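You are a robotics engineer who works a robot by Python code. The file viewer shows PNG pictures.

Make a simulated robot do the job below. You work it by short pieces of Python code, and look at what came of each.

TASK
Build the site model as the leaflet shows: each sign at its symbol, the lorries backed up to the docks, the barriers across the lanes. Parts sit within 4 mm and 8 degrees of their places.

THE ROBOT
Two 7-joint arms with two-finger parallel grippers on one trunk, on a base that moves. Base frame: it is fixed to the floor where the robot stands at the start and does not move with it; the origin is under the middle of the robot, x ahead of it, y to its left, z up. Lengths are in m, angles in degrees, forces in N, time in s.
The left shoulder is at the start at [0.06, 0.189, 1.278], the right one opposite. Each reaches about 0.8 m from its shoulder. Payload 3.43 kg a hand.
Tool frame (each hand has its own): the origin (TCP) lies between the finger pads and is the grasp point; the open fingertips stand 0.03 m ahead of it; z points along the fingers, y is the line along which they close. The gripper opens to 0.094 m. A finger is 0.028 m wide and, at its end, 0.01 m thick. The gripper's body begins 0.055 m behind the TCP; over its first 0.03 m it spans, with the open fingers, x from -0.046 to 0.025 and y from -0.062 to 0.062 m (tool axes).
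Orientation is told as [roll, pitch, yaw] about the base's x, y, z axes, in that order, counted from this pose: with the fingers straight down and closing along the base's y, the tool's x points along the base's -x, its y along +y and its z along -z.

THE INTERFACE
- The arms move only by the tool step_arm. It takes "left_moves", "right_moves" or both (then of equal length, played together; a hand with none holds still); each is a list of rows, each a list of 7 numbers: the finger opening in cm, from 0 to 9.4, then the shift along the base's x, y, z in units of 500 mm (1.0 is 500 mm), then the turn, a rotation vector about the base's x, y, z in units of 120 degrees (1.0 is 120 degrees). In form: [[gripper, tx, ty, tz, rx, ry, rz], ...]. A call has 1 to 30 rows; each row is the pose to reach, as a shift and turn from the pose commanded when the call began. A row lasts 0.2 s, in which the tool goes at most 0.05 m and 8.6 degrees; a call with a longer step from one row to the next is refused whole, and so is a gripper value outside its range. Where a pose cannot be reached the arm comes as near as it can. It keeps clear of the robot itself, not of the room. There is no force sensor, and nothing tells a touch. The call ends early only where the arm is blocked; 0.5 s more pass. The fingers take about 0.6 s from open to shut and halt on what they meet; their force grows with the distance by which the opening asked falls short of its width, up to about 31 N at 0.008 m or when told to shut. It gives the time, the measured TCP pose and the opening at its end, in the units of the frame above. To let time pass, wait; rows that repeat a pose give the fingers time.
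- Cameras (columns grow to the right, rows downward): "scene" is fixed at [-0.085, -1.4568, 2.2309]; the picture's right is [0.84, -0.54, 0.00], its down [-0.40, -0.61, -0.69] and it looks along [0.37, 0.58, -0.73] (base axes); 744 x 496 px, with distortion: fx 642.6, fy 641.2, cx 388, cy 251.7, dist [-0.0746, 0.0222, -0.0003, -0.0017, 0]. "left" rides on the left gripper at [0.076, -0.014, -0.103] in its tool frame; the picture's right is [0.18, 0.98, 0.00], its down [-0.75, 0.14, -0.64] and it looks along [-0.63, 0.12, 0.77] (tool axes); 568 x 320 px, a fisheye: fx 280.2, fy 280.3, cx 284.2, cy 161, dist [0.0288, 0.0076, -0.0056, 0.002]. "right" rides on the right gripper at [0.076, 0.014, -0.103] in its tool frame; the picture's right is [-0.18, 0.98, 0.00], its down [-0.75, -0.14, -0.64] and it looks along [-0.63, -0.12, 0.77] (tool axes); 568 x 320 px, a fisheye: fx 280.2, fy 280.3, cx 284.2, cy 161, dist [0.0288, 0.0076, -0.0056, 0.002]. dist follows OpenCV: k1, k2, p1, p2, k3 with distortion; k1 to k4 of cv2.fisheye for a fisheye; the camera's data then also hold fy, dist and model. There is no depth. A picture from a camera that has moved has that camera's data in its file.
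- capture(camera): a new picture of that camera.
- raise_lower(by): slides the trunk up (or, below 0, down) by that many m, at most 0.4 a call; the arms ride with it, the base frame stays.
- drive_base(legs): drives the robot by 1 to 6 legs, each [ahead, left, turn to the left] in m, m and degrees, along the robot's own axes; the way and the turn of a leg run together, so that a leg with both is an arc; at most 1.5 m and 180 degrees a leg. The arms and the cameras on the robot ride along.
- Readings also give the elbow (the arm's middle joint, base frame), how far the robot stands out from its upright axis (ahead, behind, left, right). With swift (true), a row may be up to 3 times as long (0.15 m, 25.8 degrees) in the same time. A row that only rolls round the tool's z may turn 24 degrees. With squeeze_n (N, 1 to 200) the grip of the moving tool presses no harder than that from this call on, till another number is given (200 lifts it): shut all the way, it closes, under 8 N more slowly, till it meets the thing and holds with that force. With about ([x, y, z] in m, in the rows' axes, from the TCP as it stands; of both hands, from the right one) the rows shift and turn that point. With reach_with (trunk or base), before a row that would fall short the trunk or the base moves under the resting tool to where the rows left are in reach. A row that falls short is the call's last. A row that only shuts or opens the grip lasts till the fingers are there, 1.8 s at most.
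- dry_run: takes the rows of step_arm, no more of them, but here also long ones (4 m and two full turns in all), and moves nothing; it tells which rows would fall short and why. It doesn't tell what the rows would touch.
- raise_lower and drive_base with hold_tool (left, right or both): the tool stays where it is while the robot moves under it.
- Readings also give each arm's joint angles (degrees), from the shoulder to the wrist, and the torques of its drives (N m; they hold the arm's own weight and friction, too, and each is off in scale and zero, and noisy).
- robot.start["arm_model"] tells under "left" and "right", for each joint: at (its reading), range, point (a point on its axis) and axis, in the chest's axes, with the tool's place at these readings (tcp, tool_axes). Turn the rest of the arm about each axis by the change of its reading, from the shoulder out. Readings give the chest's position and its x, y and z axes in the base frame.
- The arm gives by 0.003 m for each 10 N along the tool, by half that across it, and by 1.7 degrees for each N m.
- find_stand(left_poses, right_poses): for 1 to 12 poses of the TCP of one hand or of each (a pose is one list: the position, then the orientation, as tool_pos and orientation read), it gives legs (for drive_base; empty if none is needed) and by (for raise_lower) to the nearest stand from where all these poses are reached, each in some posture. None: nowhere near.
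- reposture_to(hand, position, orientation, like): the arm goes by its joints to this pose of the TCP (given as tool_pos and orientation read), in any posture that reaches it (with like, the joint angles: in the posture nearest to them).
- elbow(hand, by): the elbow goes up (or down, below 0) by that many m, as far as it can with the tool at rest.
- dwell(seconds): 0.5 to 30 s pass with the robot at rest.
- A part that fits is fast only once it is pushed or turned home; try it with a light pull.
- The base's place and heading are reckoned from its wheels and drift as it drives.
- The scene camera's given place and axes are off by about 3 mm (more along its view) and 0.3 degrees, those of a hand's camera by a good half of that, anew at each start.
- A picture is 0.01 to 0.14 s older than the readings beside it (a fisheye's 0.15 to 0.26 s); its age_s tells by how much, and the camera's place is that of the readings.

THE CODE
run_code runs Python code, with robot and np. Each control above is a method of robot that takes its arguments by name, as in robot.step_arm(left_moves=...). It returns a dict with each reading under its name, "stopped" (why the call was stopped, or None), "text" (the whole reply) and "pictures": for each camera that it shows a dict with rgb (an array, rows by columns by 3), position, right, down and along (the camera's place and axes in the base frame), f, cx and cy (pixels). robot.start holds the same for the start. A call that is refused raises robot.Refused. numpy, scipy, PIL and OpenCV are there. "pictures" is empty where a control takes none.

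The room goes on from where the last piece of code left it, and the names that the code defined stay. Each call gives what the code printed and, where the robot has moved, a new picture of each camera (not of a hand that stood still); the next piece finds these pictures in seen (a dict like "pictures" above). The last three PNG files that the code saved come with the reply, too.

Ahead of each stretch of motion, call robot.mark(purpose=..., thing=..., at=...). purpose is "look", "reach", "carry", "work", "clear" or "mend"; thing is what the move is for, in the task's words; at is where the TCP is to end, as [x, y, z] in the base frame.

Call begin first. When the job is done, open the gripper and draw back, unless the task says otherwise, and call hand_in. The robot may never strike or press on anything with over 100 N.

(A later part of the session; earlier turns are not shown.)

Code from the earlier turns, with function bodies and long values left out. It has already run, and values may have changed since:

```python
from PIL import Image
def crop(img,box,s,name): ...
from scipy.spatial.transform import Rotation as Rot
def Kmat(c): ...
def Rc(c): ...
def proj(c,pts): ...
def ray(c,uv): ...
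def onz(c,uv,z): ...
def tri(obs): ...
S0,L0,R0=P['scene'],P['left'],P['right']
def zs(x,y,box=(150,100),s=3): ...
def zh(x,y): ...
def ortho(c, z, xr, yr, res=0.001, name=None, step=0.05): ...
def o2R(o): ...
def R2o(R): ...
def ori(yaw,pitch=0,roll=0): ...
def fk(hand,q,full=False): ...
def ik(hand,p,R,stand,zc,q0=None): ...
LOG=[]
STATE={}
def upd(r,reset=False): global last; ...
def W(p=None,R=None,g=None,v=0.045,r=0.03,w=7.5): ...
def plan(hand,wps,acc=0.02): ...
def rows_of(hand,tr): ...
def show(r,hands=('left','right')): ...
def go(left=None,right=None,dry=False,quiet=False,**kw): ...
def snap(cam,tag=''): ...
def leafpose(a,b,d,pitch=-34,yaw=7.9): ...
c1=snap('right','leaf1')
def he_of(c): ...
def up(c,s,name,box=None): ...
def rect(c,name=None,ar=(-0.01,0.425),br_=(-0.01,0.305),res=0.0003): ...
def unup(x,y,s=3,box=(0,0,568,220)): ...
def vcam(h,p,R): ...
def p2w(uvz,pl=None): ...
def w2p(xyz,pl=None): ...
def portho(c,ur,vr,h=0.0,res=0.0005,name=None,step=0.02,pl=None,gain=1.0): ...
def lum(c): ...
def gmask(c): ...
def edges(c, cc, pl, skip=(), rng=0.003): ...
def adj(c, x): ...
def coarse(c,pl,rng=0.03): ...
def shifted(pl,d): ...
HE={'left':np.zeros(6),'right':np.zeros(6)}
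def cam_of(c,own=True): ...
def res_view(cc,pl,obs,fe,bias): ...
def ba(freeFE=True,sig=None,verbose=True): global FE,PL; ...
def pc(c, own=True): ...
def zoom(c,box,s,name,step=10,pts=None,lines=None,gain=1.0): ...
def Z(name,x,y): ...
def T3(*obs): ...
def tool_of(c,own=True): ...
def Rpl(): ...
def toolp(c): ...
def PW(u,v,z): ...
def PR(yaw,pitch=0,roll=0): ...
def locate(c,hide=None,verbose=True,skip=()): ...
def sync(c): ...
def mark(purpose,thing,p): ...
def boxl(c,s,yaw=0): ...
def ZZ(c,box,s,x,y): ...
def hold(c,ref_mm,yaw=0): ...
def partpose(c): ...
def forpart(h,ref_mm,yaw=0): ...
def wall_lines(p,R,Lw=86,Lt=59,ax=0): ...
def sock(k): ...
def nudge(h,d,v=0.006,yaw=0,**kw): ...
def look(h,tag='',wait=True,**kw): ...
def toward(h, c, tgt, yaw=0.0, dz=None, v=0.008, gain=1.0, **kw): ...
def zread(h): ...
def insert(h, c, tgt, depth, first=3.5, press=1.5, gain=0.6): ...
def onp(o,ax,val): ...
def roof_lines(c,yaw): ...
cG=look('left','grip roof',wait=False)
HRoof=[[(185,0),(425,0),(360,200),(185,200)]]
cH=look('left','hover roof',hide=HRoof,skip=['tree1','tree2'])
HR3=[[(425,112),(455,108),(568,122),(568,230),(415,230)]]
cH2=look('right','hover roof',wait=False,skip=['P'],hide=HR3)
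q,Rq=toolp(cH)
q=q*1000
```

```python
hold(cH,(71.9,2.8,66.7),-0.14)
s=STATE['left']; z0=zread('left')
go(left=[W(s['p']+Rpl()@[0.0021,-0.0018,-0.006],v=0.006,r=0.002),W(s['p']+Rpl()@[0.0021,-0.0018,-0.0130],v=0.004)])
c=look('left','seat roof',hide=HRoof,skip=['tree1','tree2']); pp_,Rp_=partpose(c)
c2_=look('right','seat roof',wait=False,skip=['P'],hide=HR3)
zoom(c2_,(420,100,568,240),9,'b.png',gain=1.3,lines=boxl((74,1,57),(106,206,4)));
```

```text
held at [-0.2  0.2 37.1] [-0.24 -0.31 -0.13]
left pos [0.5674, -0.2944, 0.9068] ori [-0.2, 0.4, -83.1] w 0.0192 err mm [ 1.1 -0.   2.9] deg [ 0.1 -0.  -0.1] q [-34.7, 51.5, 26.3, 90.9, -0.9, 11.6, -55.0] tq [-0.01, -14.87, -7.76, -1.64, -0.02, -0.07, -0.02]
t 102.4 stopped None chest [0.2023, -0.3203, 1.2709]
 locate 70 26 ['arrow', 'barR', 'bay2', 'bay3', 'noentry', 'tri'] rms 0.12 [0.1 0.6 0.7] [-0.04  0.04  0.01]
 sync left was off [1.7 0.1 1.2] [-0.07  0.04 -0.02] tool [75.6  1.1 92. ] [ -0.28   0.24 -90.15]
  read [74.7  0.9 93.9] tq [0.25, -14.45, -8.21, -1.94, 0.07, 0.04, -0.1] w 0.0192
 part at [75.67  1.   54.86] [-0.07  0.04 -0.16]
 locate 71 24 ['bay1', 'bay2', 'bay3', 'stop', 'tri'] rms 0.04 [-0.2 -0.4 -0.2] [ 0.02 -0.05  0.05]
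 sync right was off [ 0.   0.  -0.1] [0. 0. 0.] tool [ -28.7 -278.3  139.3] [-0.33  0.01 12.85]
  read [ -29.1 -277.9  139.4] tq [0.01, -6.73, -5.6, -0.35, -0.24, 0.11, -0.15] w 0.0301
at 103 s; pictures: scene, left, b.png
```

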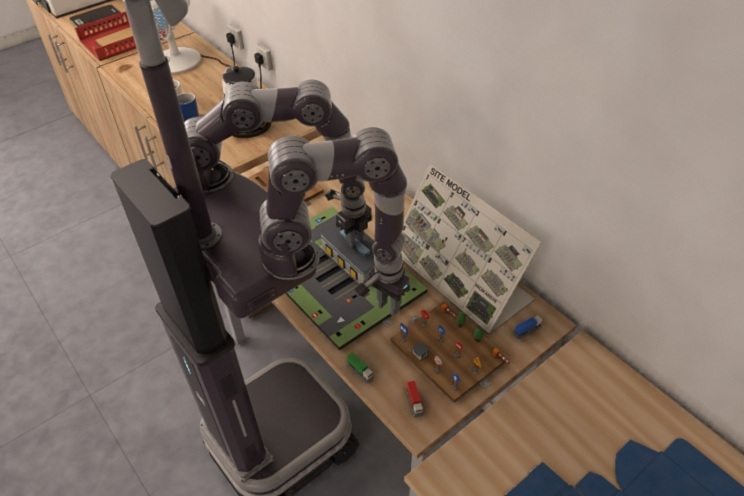

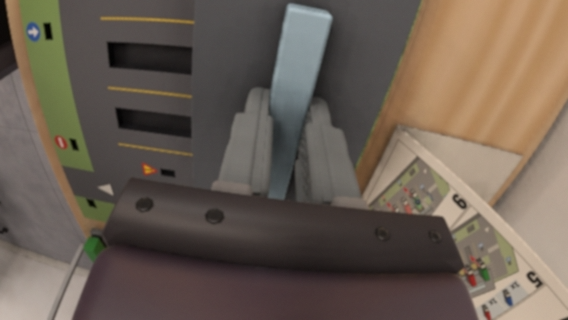

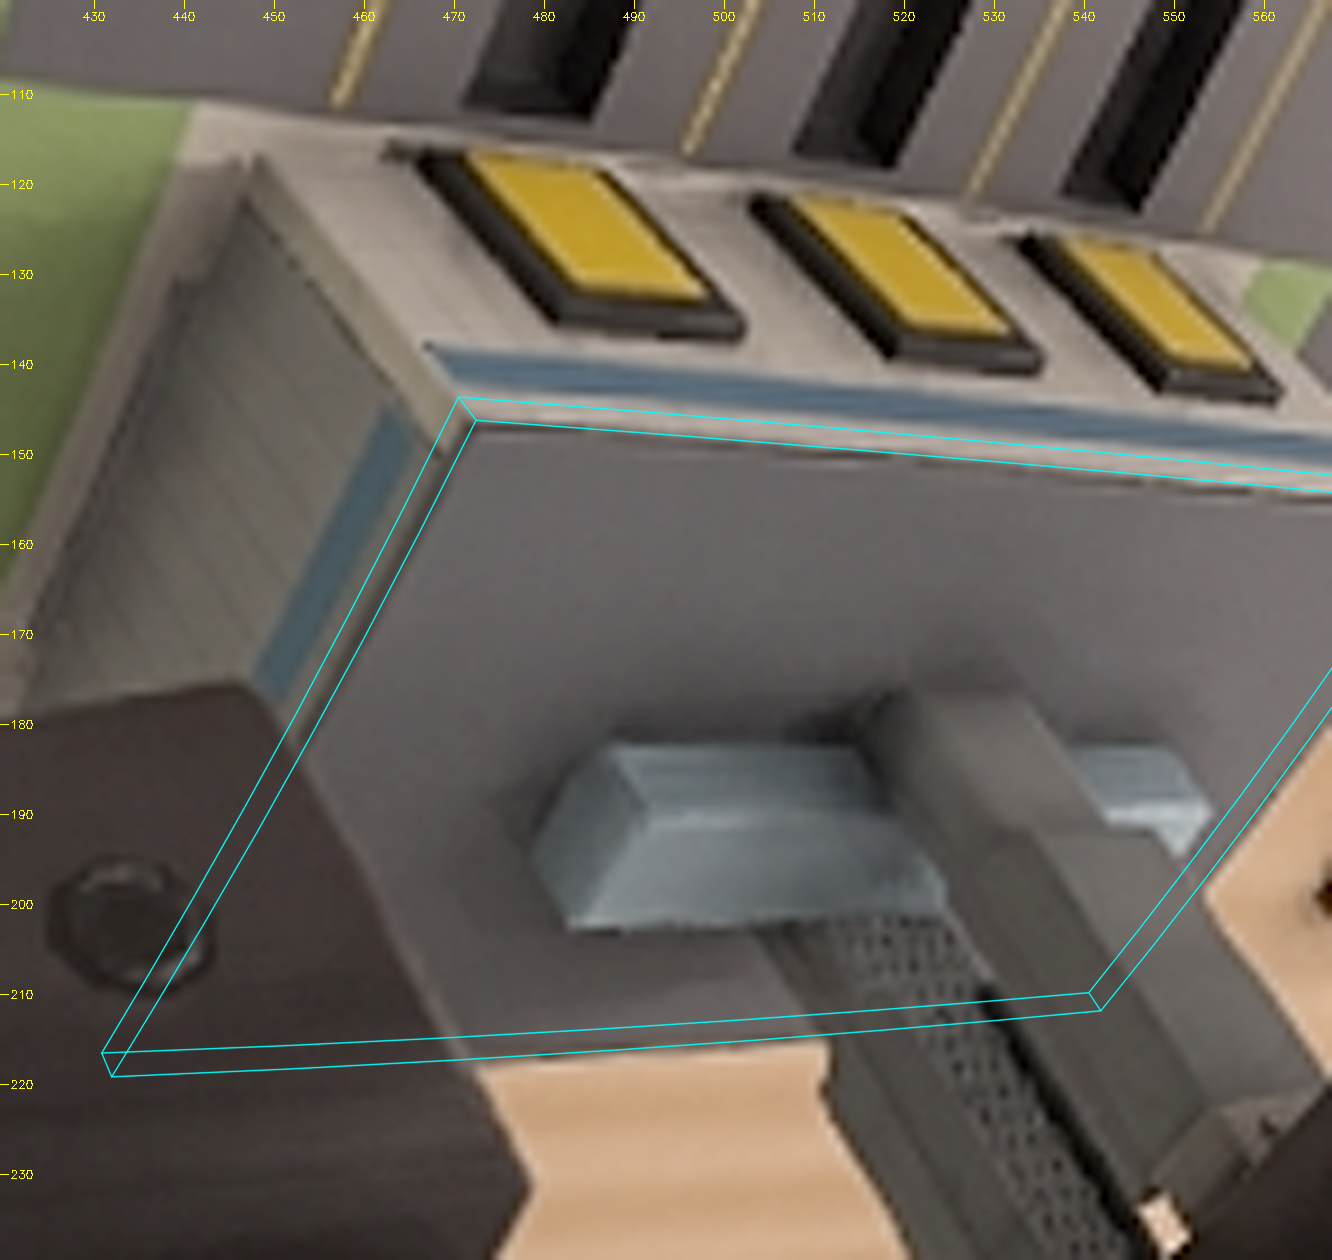

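```python
s=STATE['left']
go(left=[W(s['p']+Rpl()@[-0.0015,0,0],v=0.002,r=0),W(s['p']+Rpl()@[-0.0015,0,-0.002],v=0.002)],quiet=True)
c=look('left','seat roof',hide=HRoof,skip=['tree1','tree2']); pp_,Rp_=partpose(c)
c2_=look('right','seat roof',wait=False,skip=['P'],hide=HR3)
zoom(c2_,(420,100,568,240),9,'b.png',gain=1.3,lines=boxl((74,1,57),(106,206,4))[1:2]);
```

```text
locate 72 26 ['arrow', 'barR', 'bay2', 'bay3', 'noentry', 'tri'] rms 0.11 [-0.4  0.4  1. ] [-0.07  0.    0.03]
 sync left was off [ 0.3 -0.5  1.5] [-0.13 -0.16  0.04] tool [74.4  0.6 91.5] [ -0.12   0.11 -90.11]
  read [73.9 -0.1 91.3] tq [-0.17, -13.99, -7.46, -1.88, 0.05, 0.13, -0.05] w 0.0192
 part at [74.55  0.44 54.34] [-0.2  -0.12 -0.11]
 locate 73 24 ['bay1', 'bay2', 'bay3', 'stop', 'tri'] rms 0.05 [-0.2 -0.5 -0.2] [ 0.02 -0.05  0.05]
 sync right was off [-0.  0. -0.] [-0.    0.   -0.01] tool [ -28.7 -278.3  139.3] [-0.33  0.01 12.85]
  read [ -29.1 -277.9  139.4] tq [-0.2, -6.84, -5.11, -0.63, -0.23, 0.17, -0.16] w 0.0301
at 104 s; pictures: scene, b.png
```

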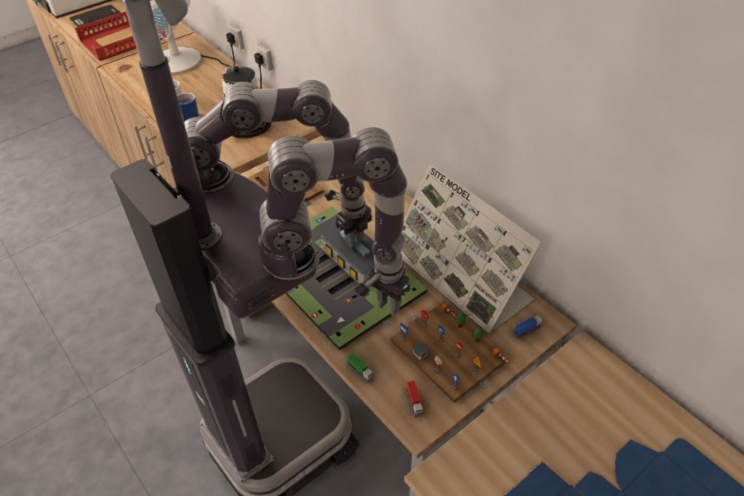

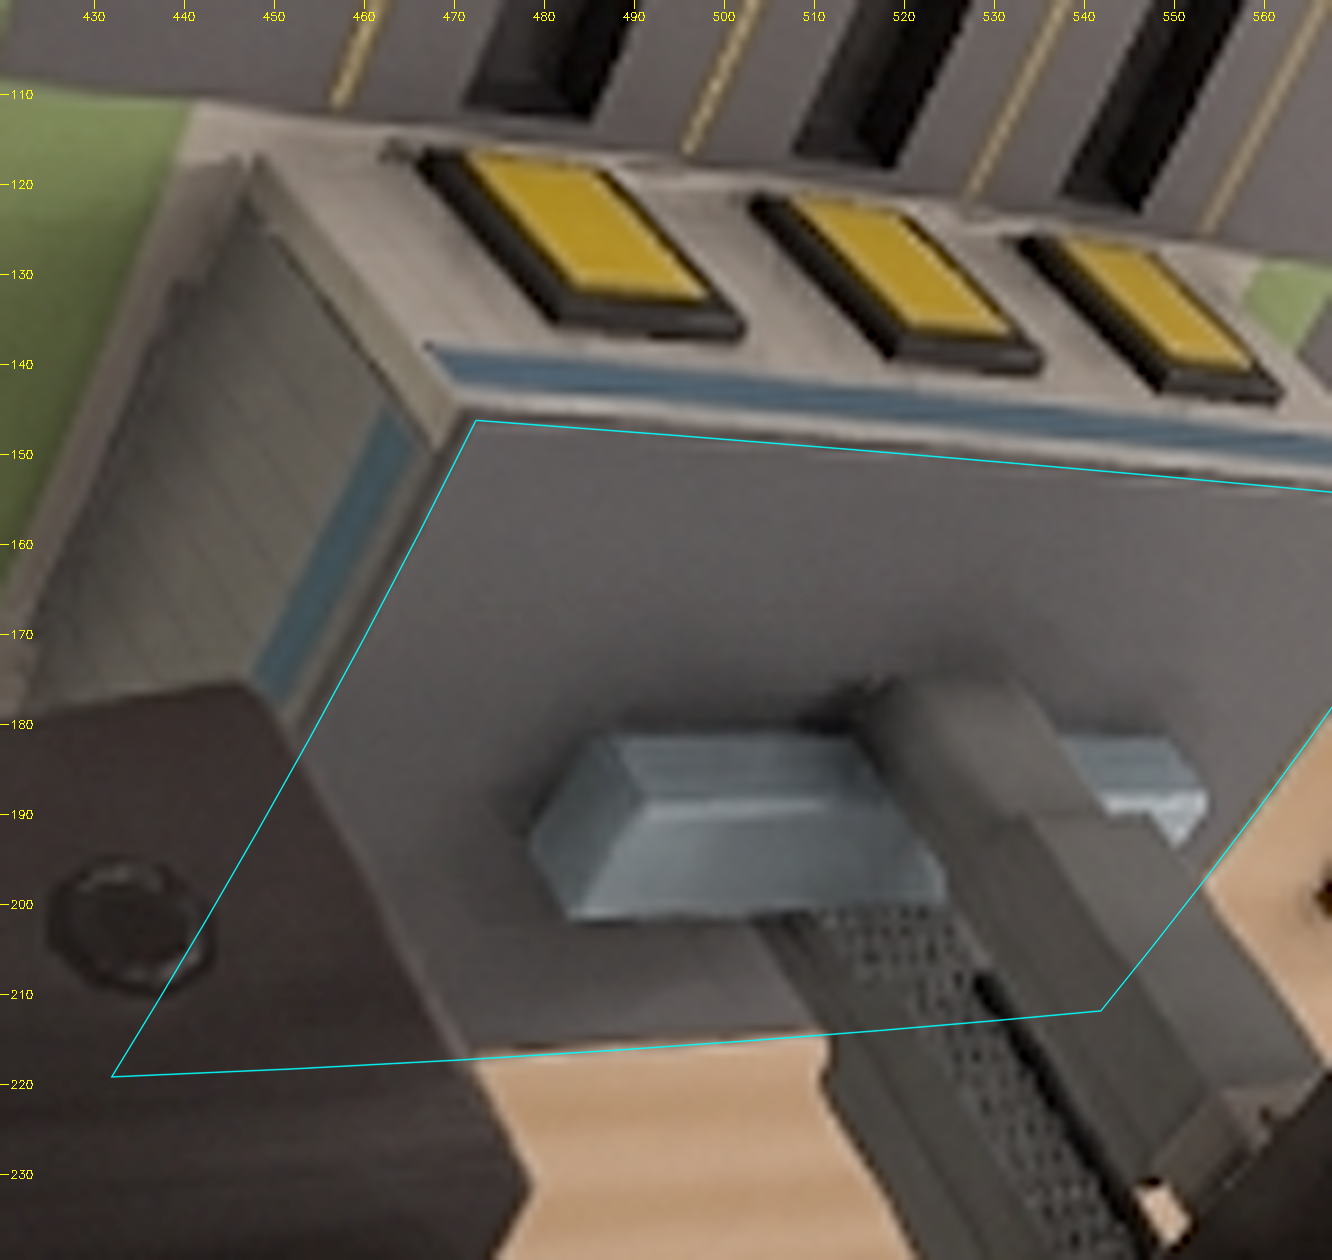

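```python
a=zoom(R0,(212,112,276,160),12,'g1'+'.png',gain=1.2); b=zoom(S0,(338,345,382,390),13,'g2.png',gain=1.2)
Image.fromarray(np.hstack([a[:576],b[:576]])).save('a.png')
a=zoom(LOG[4],(262,0,342,42),12,'r1.png',gain=1.2); b=zoom(S0,(398,374,432,422),12,'r2.png',gain=1.2)
Image.fromarray(np.hstack([np.vstack([a,np.zeros((72,960,3),np.uint8)]),b])).save('b.png')
a=zoom(LOG[4],(296,176,330,206),14,'b1.png',gain=1.2); b=zoom(S0,(508,310,548,342),14,'b2.png',gain=1.2); d=zoom(LOG[7],(0,25,45,95),8,'b3.png',gain=1.4)
pad=lambda x,h:np.vstack([x,np.zeros((h-len(x),x.shape[1],3),np.uint8)])
Image.fromarray(np.hstack([pad(a,560),pad(b,560),pad(d,560)])).save('c.png')
```

```text
at 104 s; pictures: b2.png, b3.png, c.png
```

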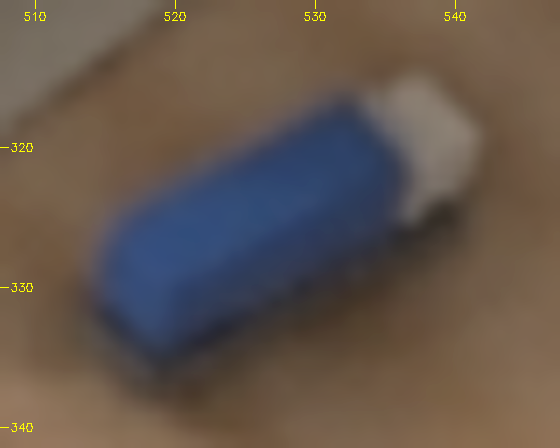

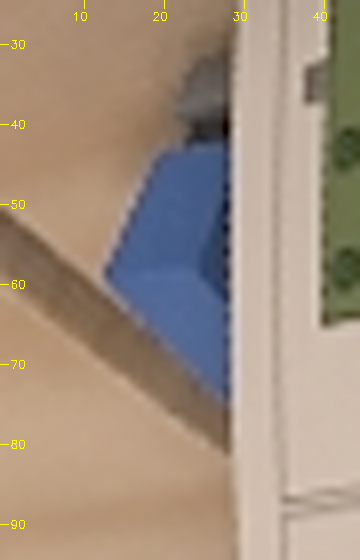

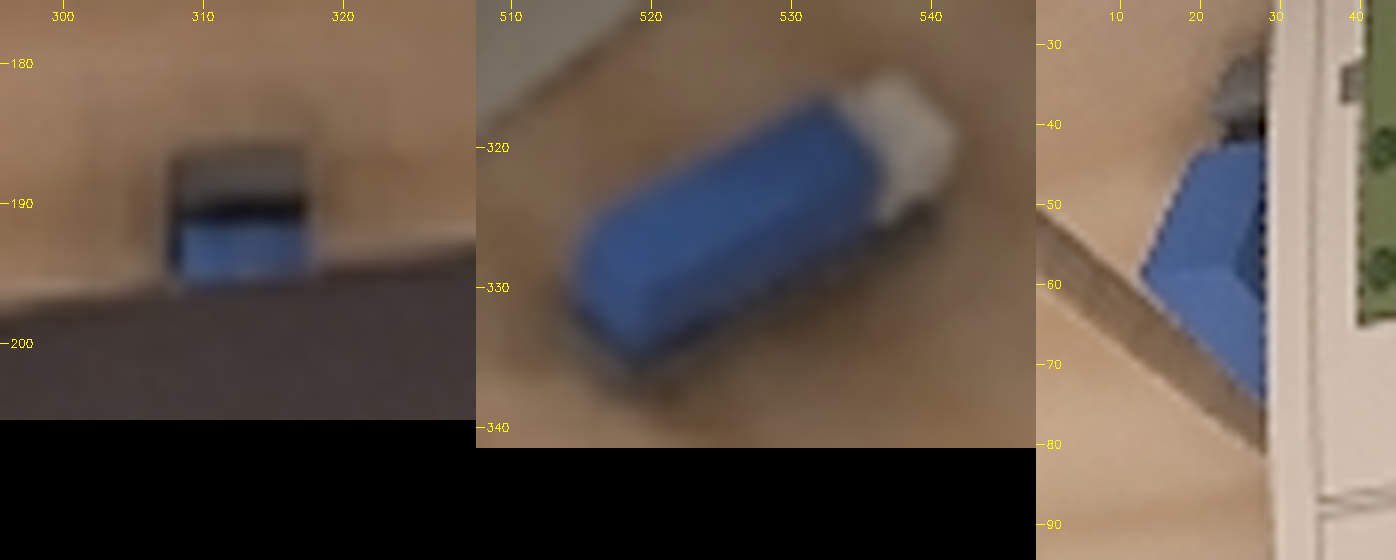

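View /workdir/runs/start0/a.png

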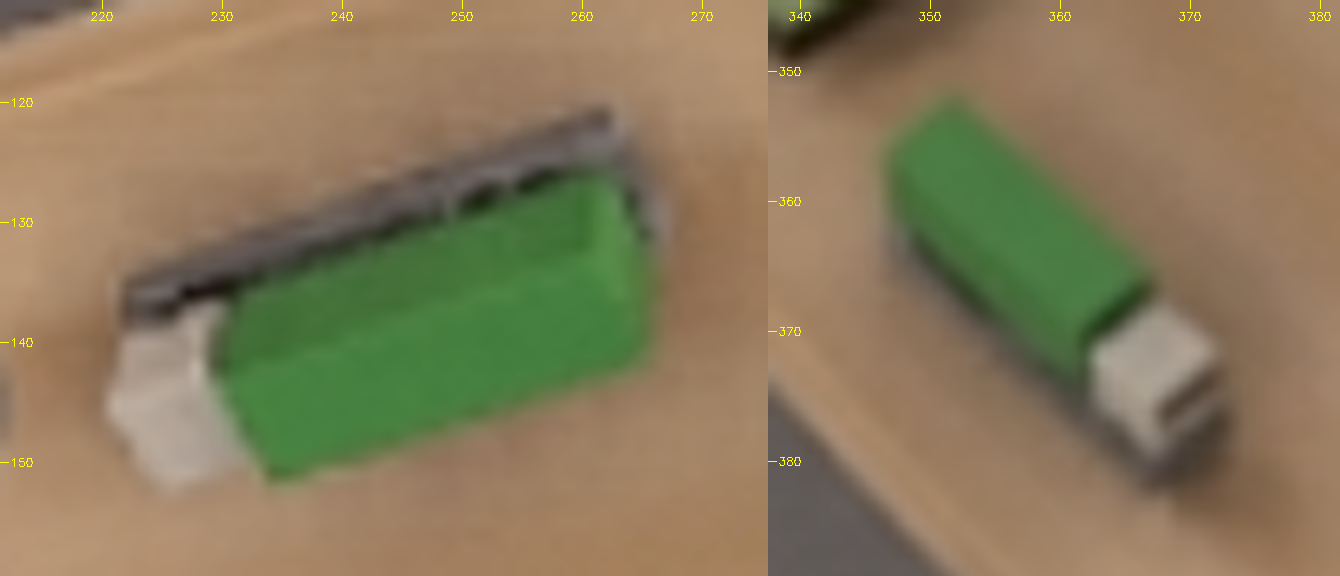

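View /workdir/runs/start0/b.png

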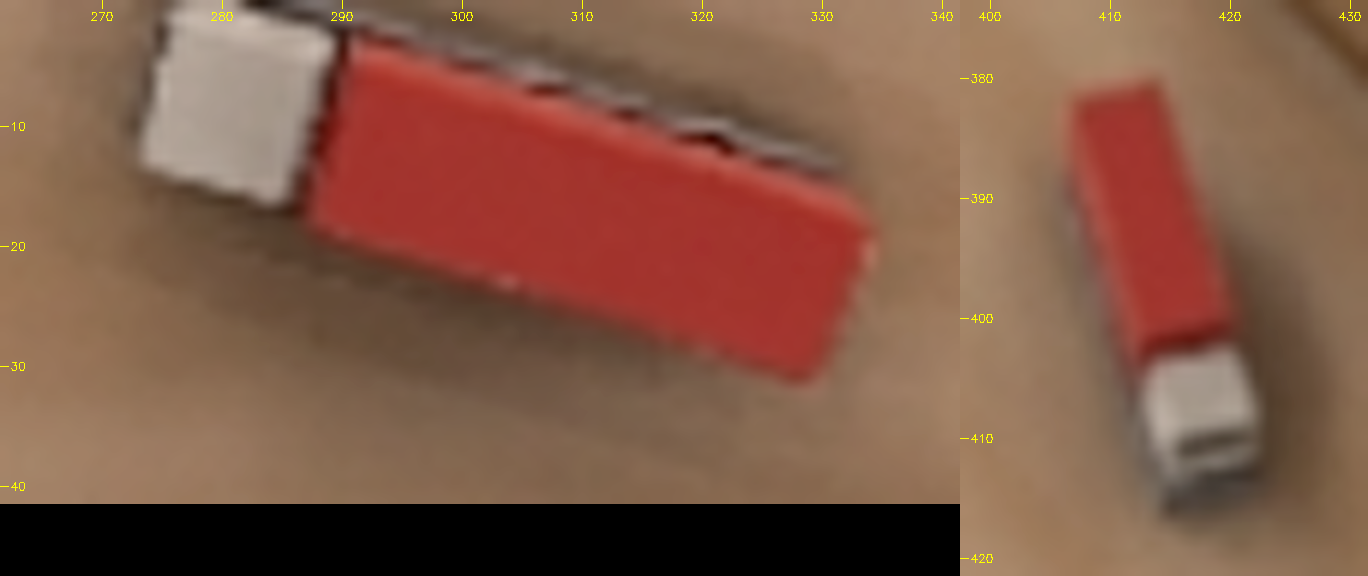

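```python
print('green box top: rear-near, rear-far, front-far, front-near')
g=[T3(Z('g1.png',600,262),Z('g2.png',885-768,158)),T3(Z('g1.png',648,362),Z('g2.png',953-768,93)),T3(Z('g1.png',272,487),Z('g2.png',1155-768,272)),T3(Z('g1.png',218,376),Z('g2.png',1085-768,332))]
print('cab top front near',T3(Z('g1.png',107,405),Z('g2.png',1150-768,412))); print('foot front near',T3(Z('g1.png',122,281),Z('g2.png',1152-768,494)))
print('foot rear near',onp(Z('g1.png',608,105),2,-13))
print('red box top')
r_=[T3(Z('r1.png',877,236),Z('r2.png',1073-960,100)),T3(Z('r1.png',812,387),Z('r2.png',1160-960,82)),T3(Z('r1.png',305,228),Z('r2.png',1230-960,322)),T3(Z('r1.png',352,62),Z('r2.png',1143-960,340))]
for nm,q in(('green',g),('red',r_)):
    q=np.array(q)*1000; d=(q[2]+q[3]-q[0]-q[1])/2; print(nm,q.mean(0),np.degrees(np.arctan2(d[1],d[0])),np.linalg.norm(d[:2]))
print('blue',[onp(Z('b2.png',*x),2,27) for x in((107,215),(160,275),(352,92),(405,158))])
zoom(LOG[9],(20,30,260,225),6,'a.png',gain=1.2); zoom(LOG[4],(262,45,440,185),8,'b.png',gain=1.2); zoom(S0,(385,295,515,405),11,'c.png',gain=1.2);
```

```text
green box top: rear-near, rear-far, front-far, front-near
[-171.  -279.    19.8] [(-0.4, -0.7), (0.3, -0.4)]
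[-153.3 -277.5   22.5] [(0.0, 0.0), (-0.0, 0.0)]
[-149.1 -337.1   22.7] [(0.0, 0.0), (-0.0, 0.0)]
[-167.6 -337.8   19.7] [(0.1, 0.2), (-0.1, 0.1)]
[-166.5 -357.7   15.3] [(-0.2, -0.4), (0.2, -0.3)]
cab top front near [-0.1665 -0.3577  0.0153]
[-168.7 -359.1  -12.5] [(0.1, 0.1), (-0.1, 0.1)]
foot front near [-0.1687 -0.3591 -0.0125]
foot rear near [-174.72 -277.97  -13.  ]
red box top
[-100.9 -437.5   17.5] [(0.1, -0.2), (0.1, -0.0)]
[ -84.8 -447.1   19.7] [(0.1, -0.2), (0.1, -0.0)]
[-112.3 -500.3   21. ] [(0.2, -0.5), (0.3, -0.1)]
[-129.7 -492.3   22.3] [(0.1, -0.2), (0.1, -0.0)]
green [-160.2275 -307.8414   21.1478] -86.32542348641083 59.32771930596296
red [-106.9186 -469.3004   20.089 ] -117.51613053128956 60.91374152479544
blue [array([ 236.97, -496.12,   27.  ]), array([ 234.03, -512.57,   27.  ]), array([ 296.33, -506.93,   27.  ]), array([ 291.9, -524.5,   27. ])]
at 104 s; pictures: a.png, b.png, c.png
```

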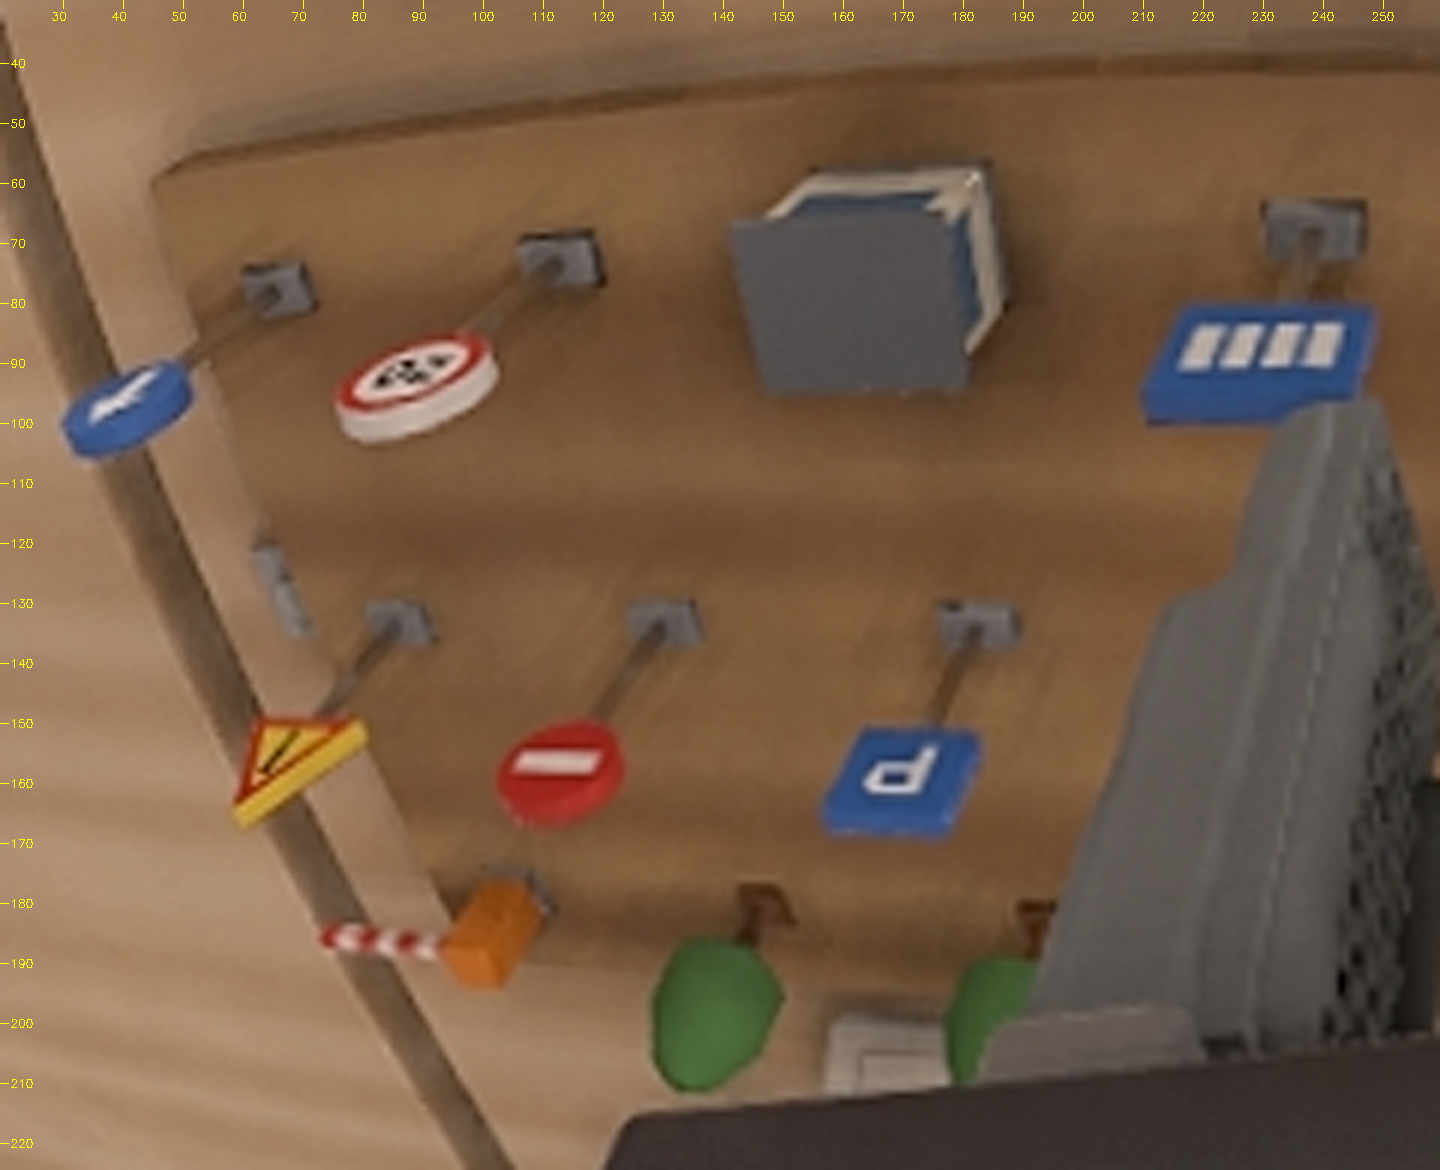

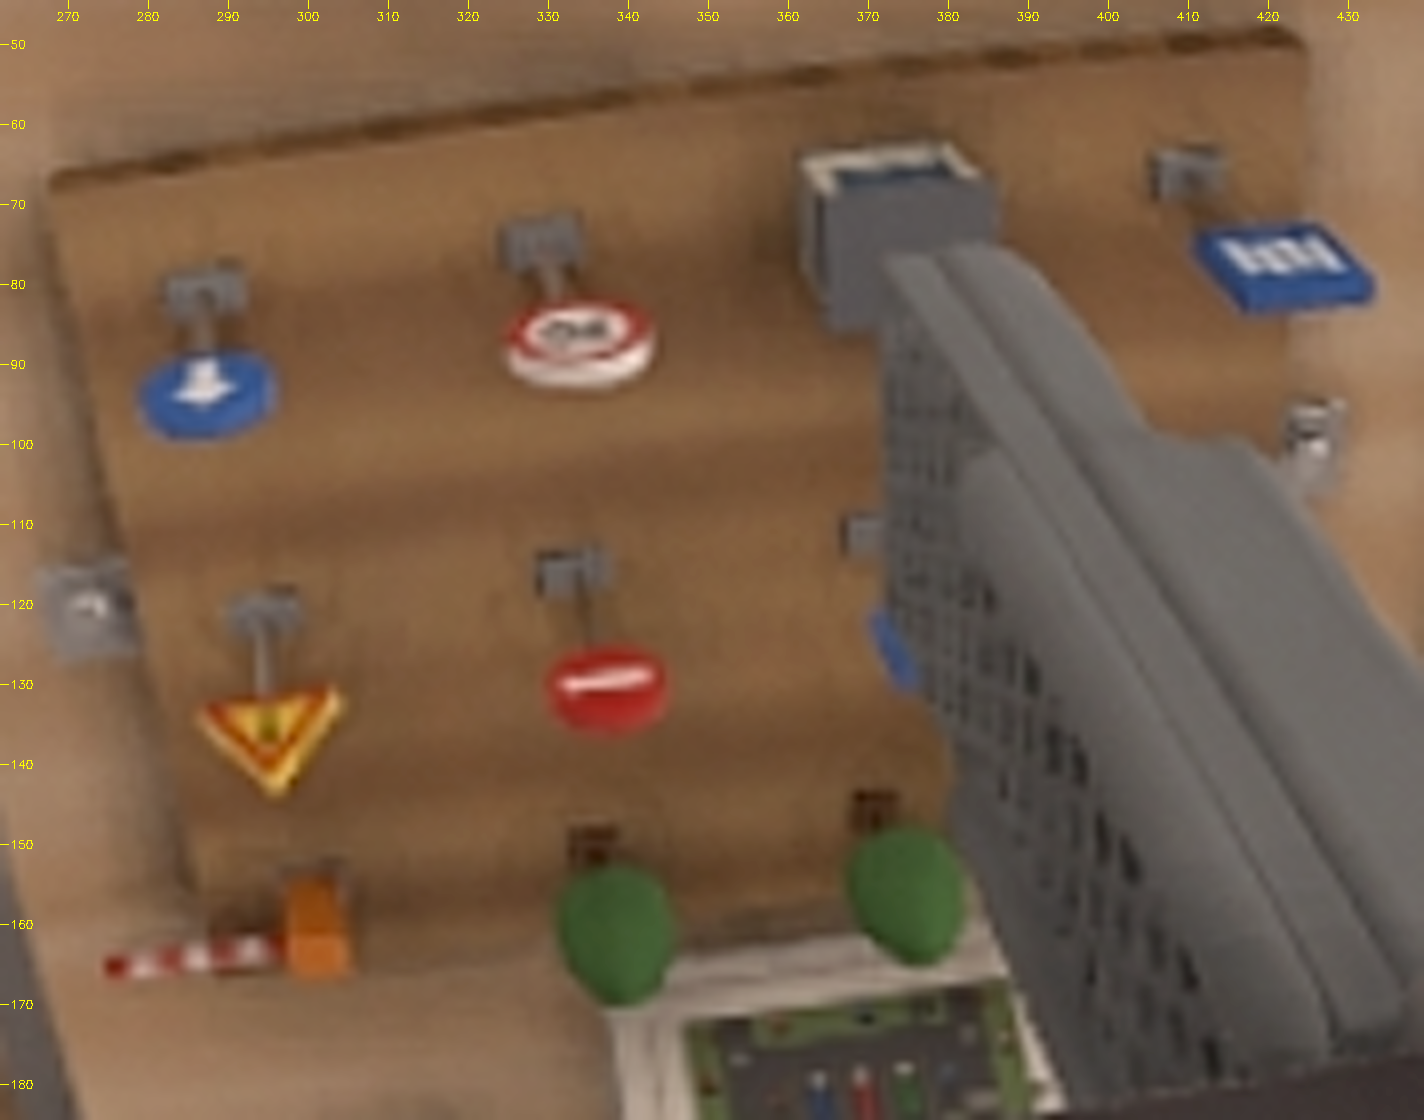

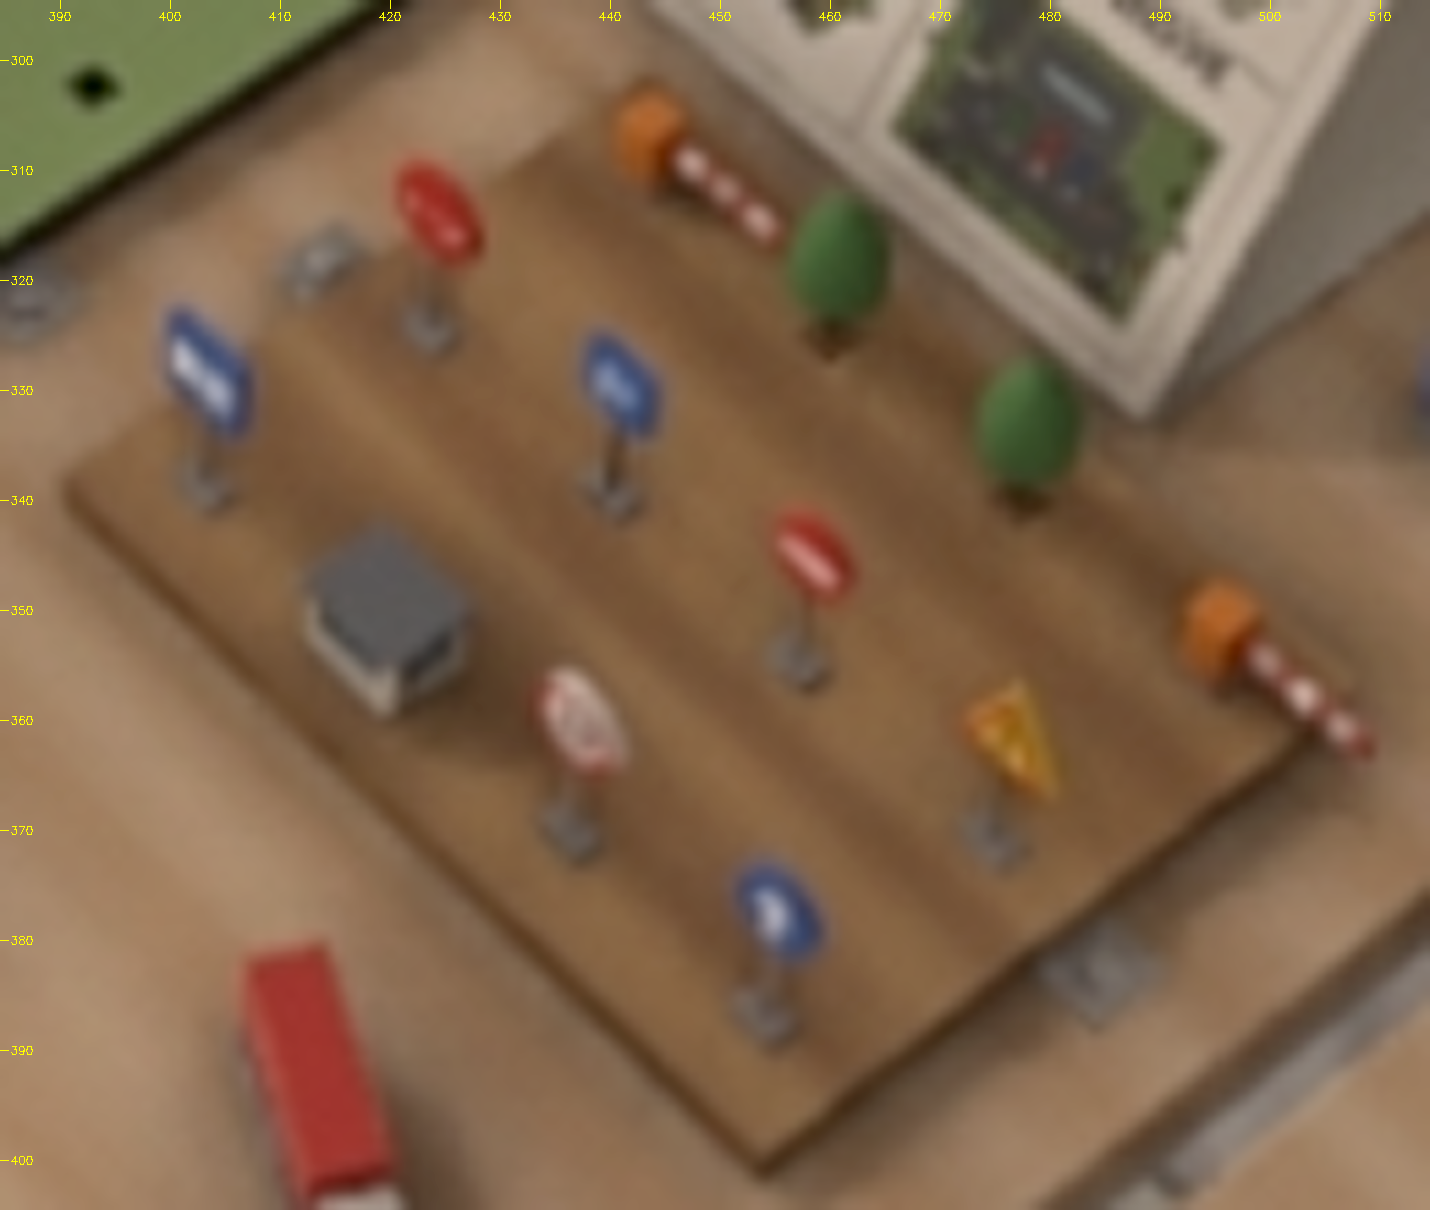

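```python
D={'zebra foot':[('a.png',1313,233),('b.png',1188,175),('c.png',207,485)],
'speed foot':[('a.png',556,262),('b.png',542,245),('c.png',570,830)],
'arrow foot':[('a.png',273,292),('b.png',205,291),('c.png',765,1015)],
'tri foot':[('a.png',397,625),('b.png',264,614),('c.png',993,838)],
'noentry foot':[('a.png',662,625),('b.png',574,572),('c.png',797,660)],
'P foot':[('a.png',977,626),('c.png',614,492)],
'zebra board':[('a.png',1260,364),('b.png',1284,267),('c.png',208,372)],
'speed board':[('a.png',417,388),('b.png',579,344),('c.png',582,720)],
'arrow board':[('a.png',127,409),('b.png',207,396),('c.png',779,910)],
'noentry board':[('a.png',560,773),('b.png',607,690),('c.png',814,557)],
'P board':[('a.png',902,783),('c.png',621,384)],
'tri top':[('a.png',238,822),('b.png',276,795),('c.png',1020,680)],
'tree R crown':[('a.png',714,1013),('b.png',616,932),('c.png',1028,422)],
'tree L crown':[('b.png',905,895),('c.png',839,258)],
'tree R foot':[('a.png',764,906),('b.png',594,848),('c.png',1022,500)],
'tree L foot':[('a.png',1040,920),('b.png',874,812),('c.png',832,338)],
'bar R top':[('a.png',478,965),('b.png',318,956),('c.png',1224,608)],
'bar R tip':[('a.png',322,937),('b.png',105,966),('c.png',1372,748)],
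'gate roof near right':[('a.png',731,222),('b.png',813,198),('c.png',388,672)],
'gate roof far right':[('a.png',765,393),('b.png',830,328),('c.png',470,612)],
'gate roof near left':[('a.png',945,211),('b.png',992,180),('c.png',303,585)]}
for k,v in D.items(): print(k,end=' '); T3(*[Z(*x) for x in v])
print('stop foot',onp(Z('c.png',430,325),2,1),'bar L top',onp(Z('c.png',652,118),2,25))
for i in (4,9): print('tray corners',i)
print(T3(Z('a.png',152,183),Z('b.png',50,190),Z('c.png',762,1163)))
```

```text
zebra foot [ -10.6 -319.6   -1.4] [(0.0, 0.1), (-0.1, -0.1), (-0.0, -0.0)]
speed foot [ -11.3 -451.7    0.1] [(0.0, -0.1), (-0.0, -0.1), (0.1, -0.1)]
arrow foot [ -11.4 -517.7    0.2] [(0.2, -0.4), (-0.4, 0.3), (-0.1, -0.1)]
tri foot [  63.6 -517.6   -0.2] [(0.1, -0.4), (-0.2, 0.3), (-0.1, -0.1)]
noentry foot [  63.6 -451.5    0.1] [(-0.0, -0.3), (0.0, 0.1), (0.0, -0.0)]
P foot [  64.4 -386.    -1.4] [(0.0, 0.1), (-0.0, 0.0)]
zebra board [ -11.2 -319.6   45.6] [(0.0, -0.4), (-0.1, 0.0), (0.1, -0.1)]
speed board [ -10.8 -451.4   45. ] [(-0.1, -0.1), (0.1, 0.1), (0.0, 0.0)]
arrow board [ -11.1 -517.6   44.3] [(0.0, -0.2), (-0.1, -0.1), (0.1, -0.1)]
noentry board [  63.9 -451.8   43.7] [(0.0, -0.5), (-0.2, 0.0), (0.0, -0.2)]
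P board [  63.7 -385.5   43.6] [(-0.1, -0.3), (0.1, -0.1)]
tri top [  64.3 -516.8   62.2] [(-0.0, 0.7), (0.2, -0.1), (-0.1, 0.3)]
tree R crown [ 138.4 -451.2   30.3] [(-0.1, -0.6), (0.2, 0.5), (-0.0, 0.0)]
tree L crown [ 137.8 -386.3   31.3] [(0.2, 0.2), (0.0, 0.1)]
tree R foot [ 139.9 -452.1   -2.2] [(0.1, -0.2), (-0.2, 0.3), (-0.1, 0.0)]
tree L foot [ 138.6 -386.4   -0.8] [(0.1, 0.1), (-0.3, -0.1), (-0.1, -0.1)]
bar R top [ 139.7 -517.1   22.4] [(-0.1, -0.1), (0.2, 0.1), (0.0, 0.1)]
bar R tip [ 138.6 -565.8   18.7] [(0.2, -0.3), (-0.1, 0.7), (-0.3, 0.2)]
gate roof near right [ -24.9 -402.7   23.8] [(-0.2, -0.2), (0.6, -0.6), (0.5, -0.0)]
gate roof far right [   1.6 -401.9   25.2] [(0.1, -1.3), (-0.2, -0.2), (0.3, -0.5)]
gate roof near left [ -23.6 -369.1   21.9] [(0.0, 0.4), (-0.1, -0.3), (-0.0, -0.1)]
stop foot [  63.14 -319.88    1.  ] bar L top [ 137.03 -320.37   25.  ]
tray corners 4
tray corners 9
[ -36.  -543.7   -3.8] [(0.4, -1.4), (-0.6, 0.2), (0.2, -0.5)]
[-0.036  -0.5437 -0.0038]
at 104 s; pictures: none, as the robot has not moved
```

```python
vc=adj(vcam('right',np.zeros(3),np.eye(3)),HE['right'])
zoom(LOG[9],(80,150,520,320),3,'a.png',gain=1.6,step=20)
for uv in[(123,215),(447,175),(103,268),(479,232),(93,292),(500,268)]:
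    print(uv,onp((vc,uv),0,25),onp((vc,uv),2,-55))
a=zoom(S0,(470,225,560,345),9,'b.png',gain=1.2)
zoom(LOG[4],(325,160,400,200),12,'c.png',gain=1.2)
print('leaflet top right',T3((pc(c1),unup(1448,78)),(pc(S0),zs(1172,427))))
print('bottom right',T3((pc(LOG[4]),(338,168.5)),(pc(S0),(488.5,332.5))))
print('blue',[onp(Z('b2.png',*x),2,21) for x in((107,215),(160,275),(352,92),(405,158))])
print('blue rear foot', onp(Z('b1.png',172,152),2,-13),onp(Z('b1.png',305,145),2,-13))
```

```text
(123, 215) [ 25.   -45.75 -54.42] [ 25.62 -45.02 -55.  ]
(447, 175) [ 25.    46.11 -54.75] [ 25.28  45.93 -55.  ]
(103, 268) [ 25.   -44.59 -73.  ] [ -7.   -81.04 -55.  ]
(479, 232) [ 25.    46.41 -73.02] [ -7.05  67.35 -55.  ]
(93, 292) [ 25.   -44.87 -80.24] [ -35.1  -113.66  -55.  ]
(500, 268) [ 25.    47.27 -82.44] [-47.84  96.11 -55.  ]
[ 334.4 -451.   251.1] [(-0.8, -1.1), (0.0, -0.5)]
leaflet top right [ 0.3344 -0.451   0.2511]
[ 186.  -450.6   -6.6] [(-0.7, -0.8), (0.1, -0.7)]
bottom right [ 0.186  -0.4506 -0.0066]
blue [array([ 241.02, -493.61,   21.  ]), array([ 238.07, -510.13,   21.  ]), array([ 300.64, -504.46,   21.  ]), array([ 296.2 , -522.11,   21.  ])]
blue rear foot [ 233.08 -514.3   -13.  ] [ 235.29 -494.42  -13.  ]
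at 104 s; pictures: a.png, b.png, c.png
```

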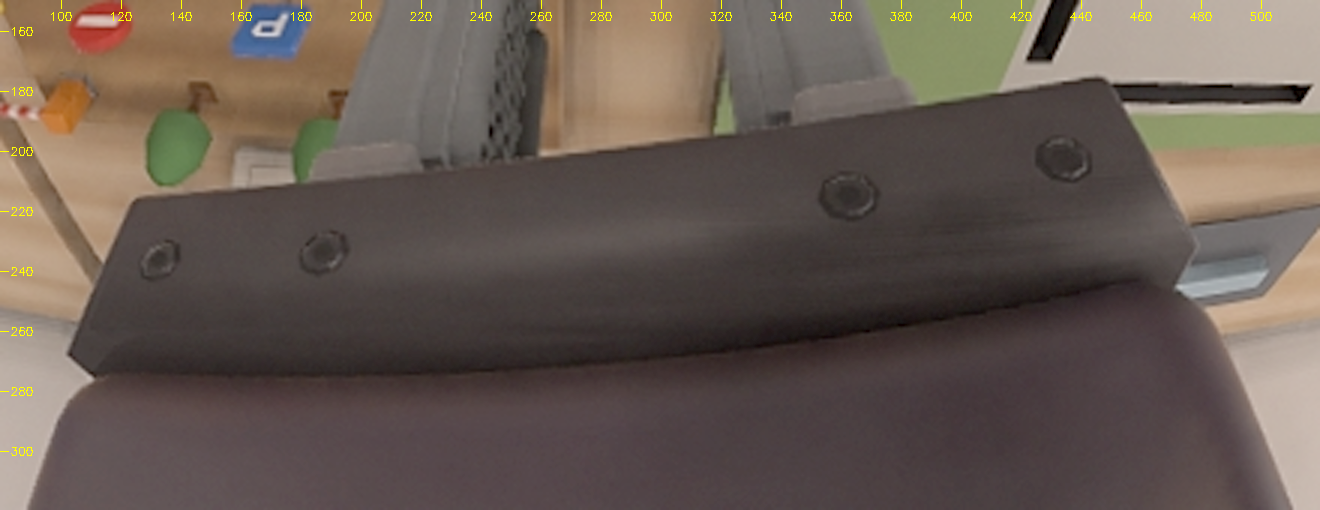

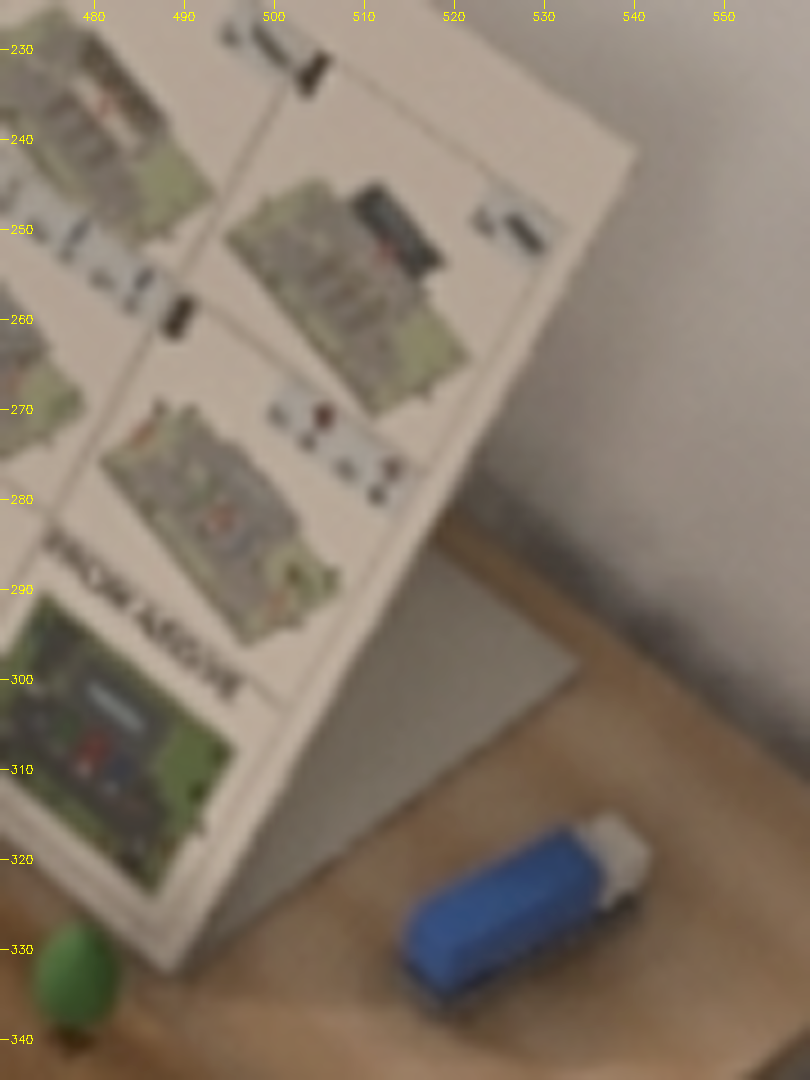

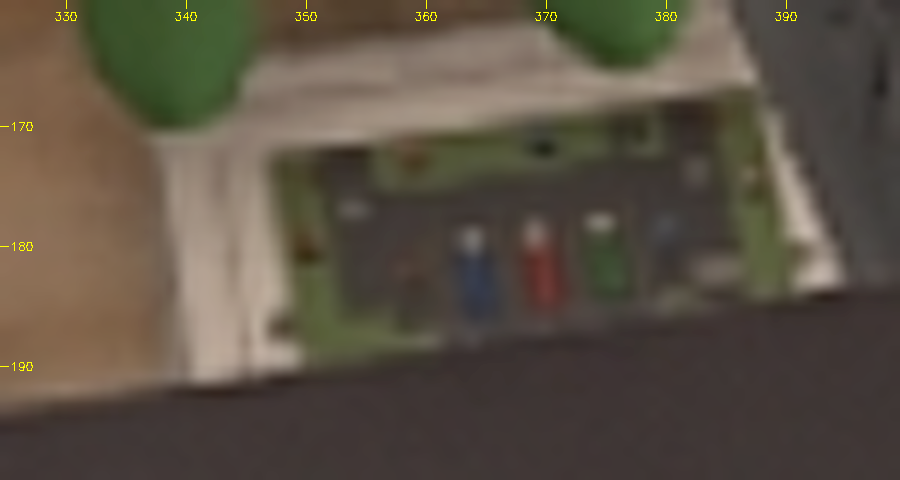

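```python
c=look('right','park',wait=False,skip=['P'],hide=HR3)
wl=[W(PW(74.5,0.5,135),PR(-90),v=0.025,r=0.02),W(PW(20,300,150),PR(-45),r=0.06),W(PW(-10,400,140),PR(-25),g=3.0)]
wr=[W(PW(-160.2,-307.8,120),PR(93.9),g=4.2,r=0.03),W(PW(-160.2,-307.8,72),v=0.02)]
go(left=wl,right=wr+[W(PW(-160.2,-307.8,38),v=0.02)],dry=True);
```

```text
locate 74 24 ['bay1', 'bay2', 'bay3', 'stop', 'tri'] rms 0.05 [-0.2 -0.5 -0.2] [ 0.02 -0.05  0.05]
 sync right was off [-0. -0. -0.] [ 0. -0.  0.] tool [ -28.7 -278.3  139.3] [-0.33  0.01 12.85]
  read [ -29.1 -277.9  139.4] tq [-0.2, -6.84, -5.11, -0.63, -0.23, 0.17, -0.16] w 0.0301
16 rows: every row is in reach
at 104 s; pictures: scene
```

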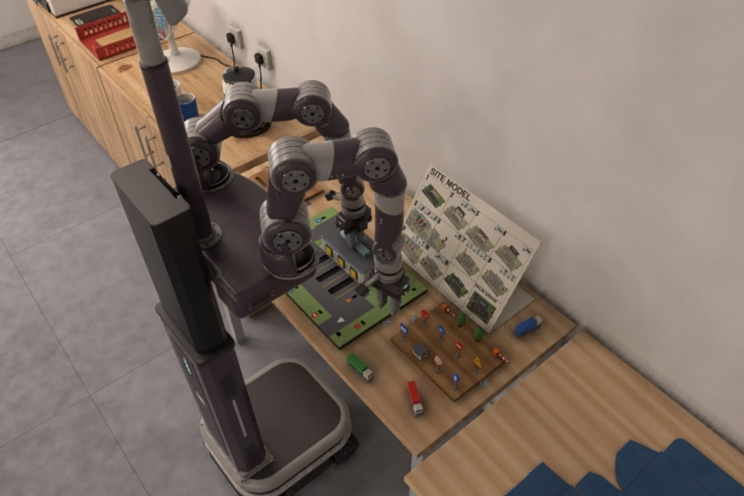

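```python
mark('clear','roof',PW(-10,400,140))
s=STATE['left']; go(left=[W(s['p']+[0,0,0.001],g=3.8)],quiet=True)
mark('reach','green lorry',PW(-160.2,-307.8,38))
go(left=wl,right=wr)
cA=look('right','pre green',skip=['P'])
def lorry_lines(c,hd):
    # c: centre of the foot's underside; hd: heading of the cab
    R=Rot.from_euler('z',hd,degrees=True).as_matrix() if np.isscalar(hd) else hd; c=np.array(c,float)
    return boxl(c+R@[0,0,5],(81.5,21.5,10),R)+boxl(c+R@[-10,0,24],(60,20,20),R)+boxl(c+R@[31,0,21],(18,19,15),R)
zoom(cA,(200,0,380,200),6,'a.png',lines=lorry_lines((-161,-317.7,-13),-86),step=10); zoom(cA,(200,0,380,200),6,'b.png');
```

```text
left pos [0.4366, 0.0922, 0.955] ori [-0.1, 0.1, -18.1] w 0.0305 err mm [2.9 1.  2. ] deg [-0.1  0.1 -0.2] q [39.5, 34.2, 33.9, 109.4, -0.5, 2.6, -64.8] tq [0.16, -11.63, -7.13, -1.08, 0.11, 0.1, -0.11]
right pos [0.3711, -0.6299, 0.8829] ori [0.1, -0.3, 101.2] w 0.0423 err mm [-1.  -0.1 -2.1] deg [0.3 0.2 0.2] q [64.6, 16.2, 84.8, 93.9, -0.3, -14.5, -157.9] tq [-0.12, -5.71, -3.38, 0.97, -0.24, 0.14, -0.08]
t 109.6 stopped None chest [0.1994, -0.3181, 1.2713]
 locate 75 8 ['tree1', 'tree2'] rms 0.06 [ 0.  -0.4 -0.2] [ 0.01 -0.03 -0.01]
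 sync right was off [-0.8  0.7 -2.7] [0.49 0.09 0.27] tool [-161.  -307.1   69.3] [ 0.06 -0.49 94.17]
  read [-161.2 -307.8   69.9] tq [-0.16, -5.59, -3.72, 0.67, -0.23, 0.14, -0.17] w 0.0423
at 110 s; pictures: scene, right, left, a.png, b.png
```

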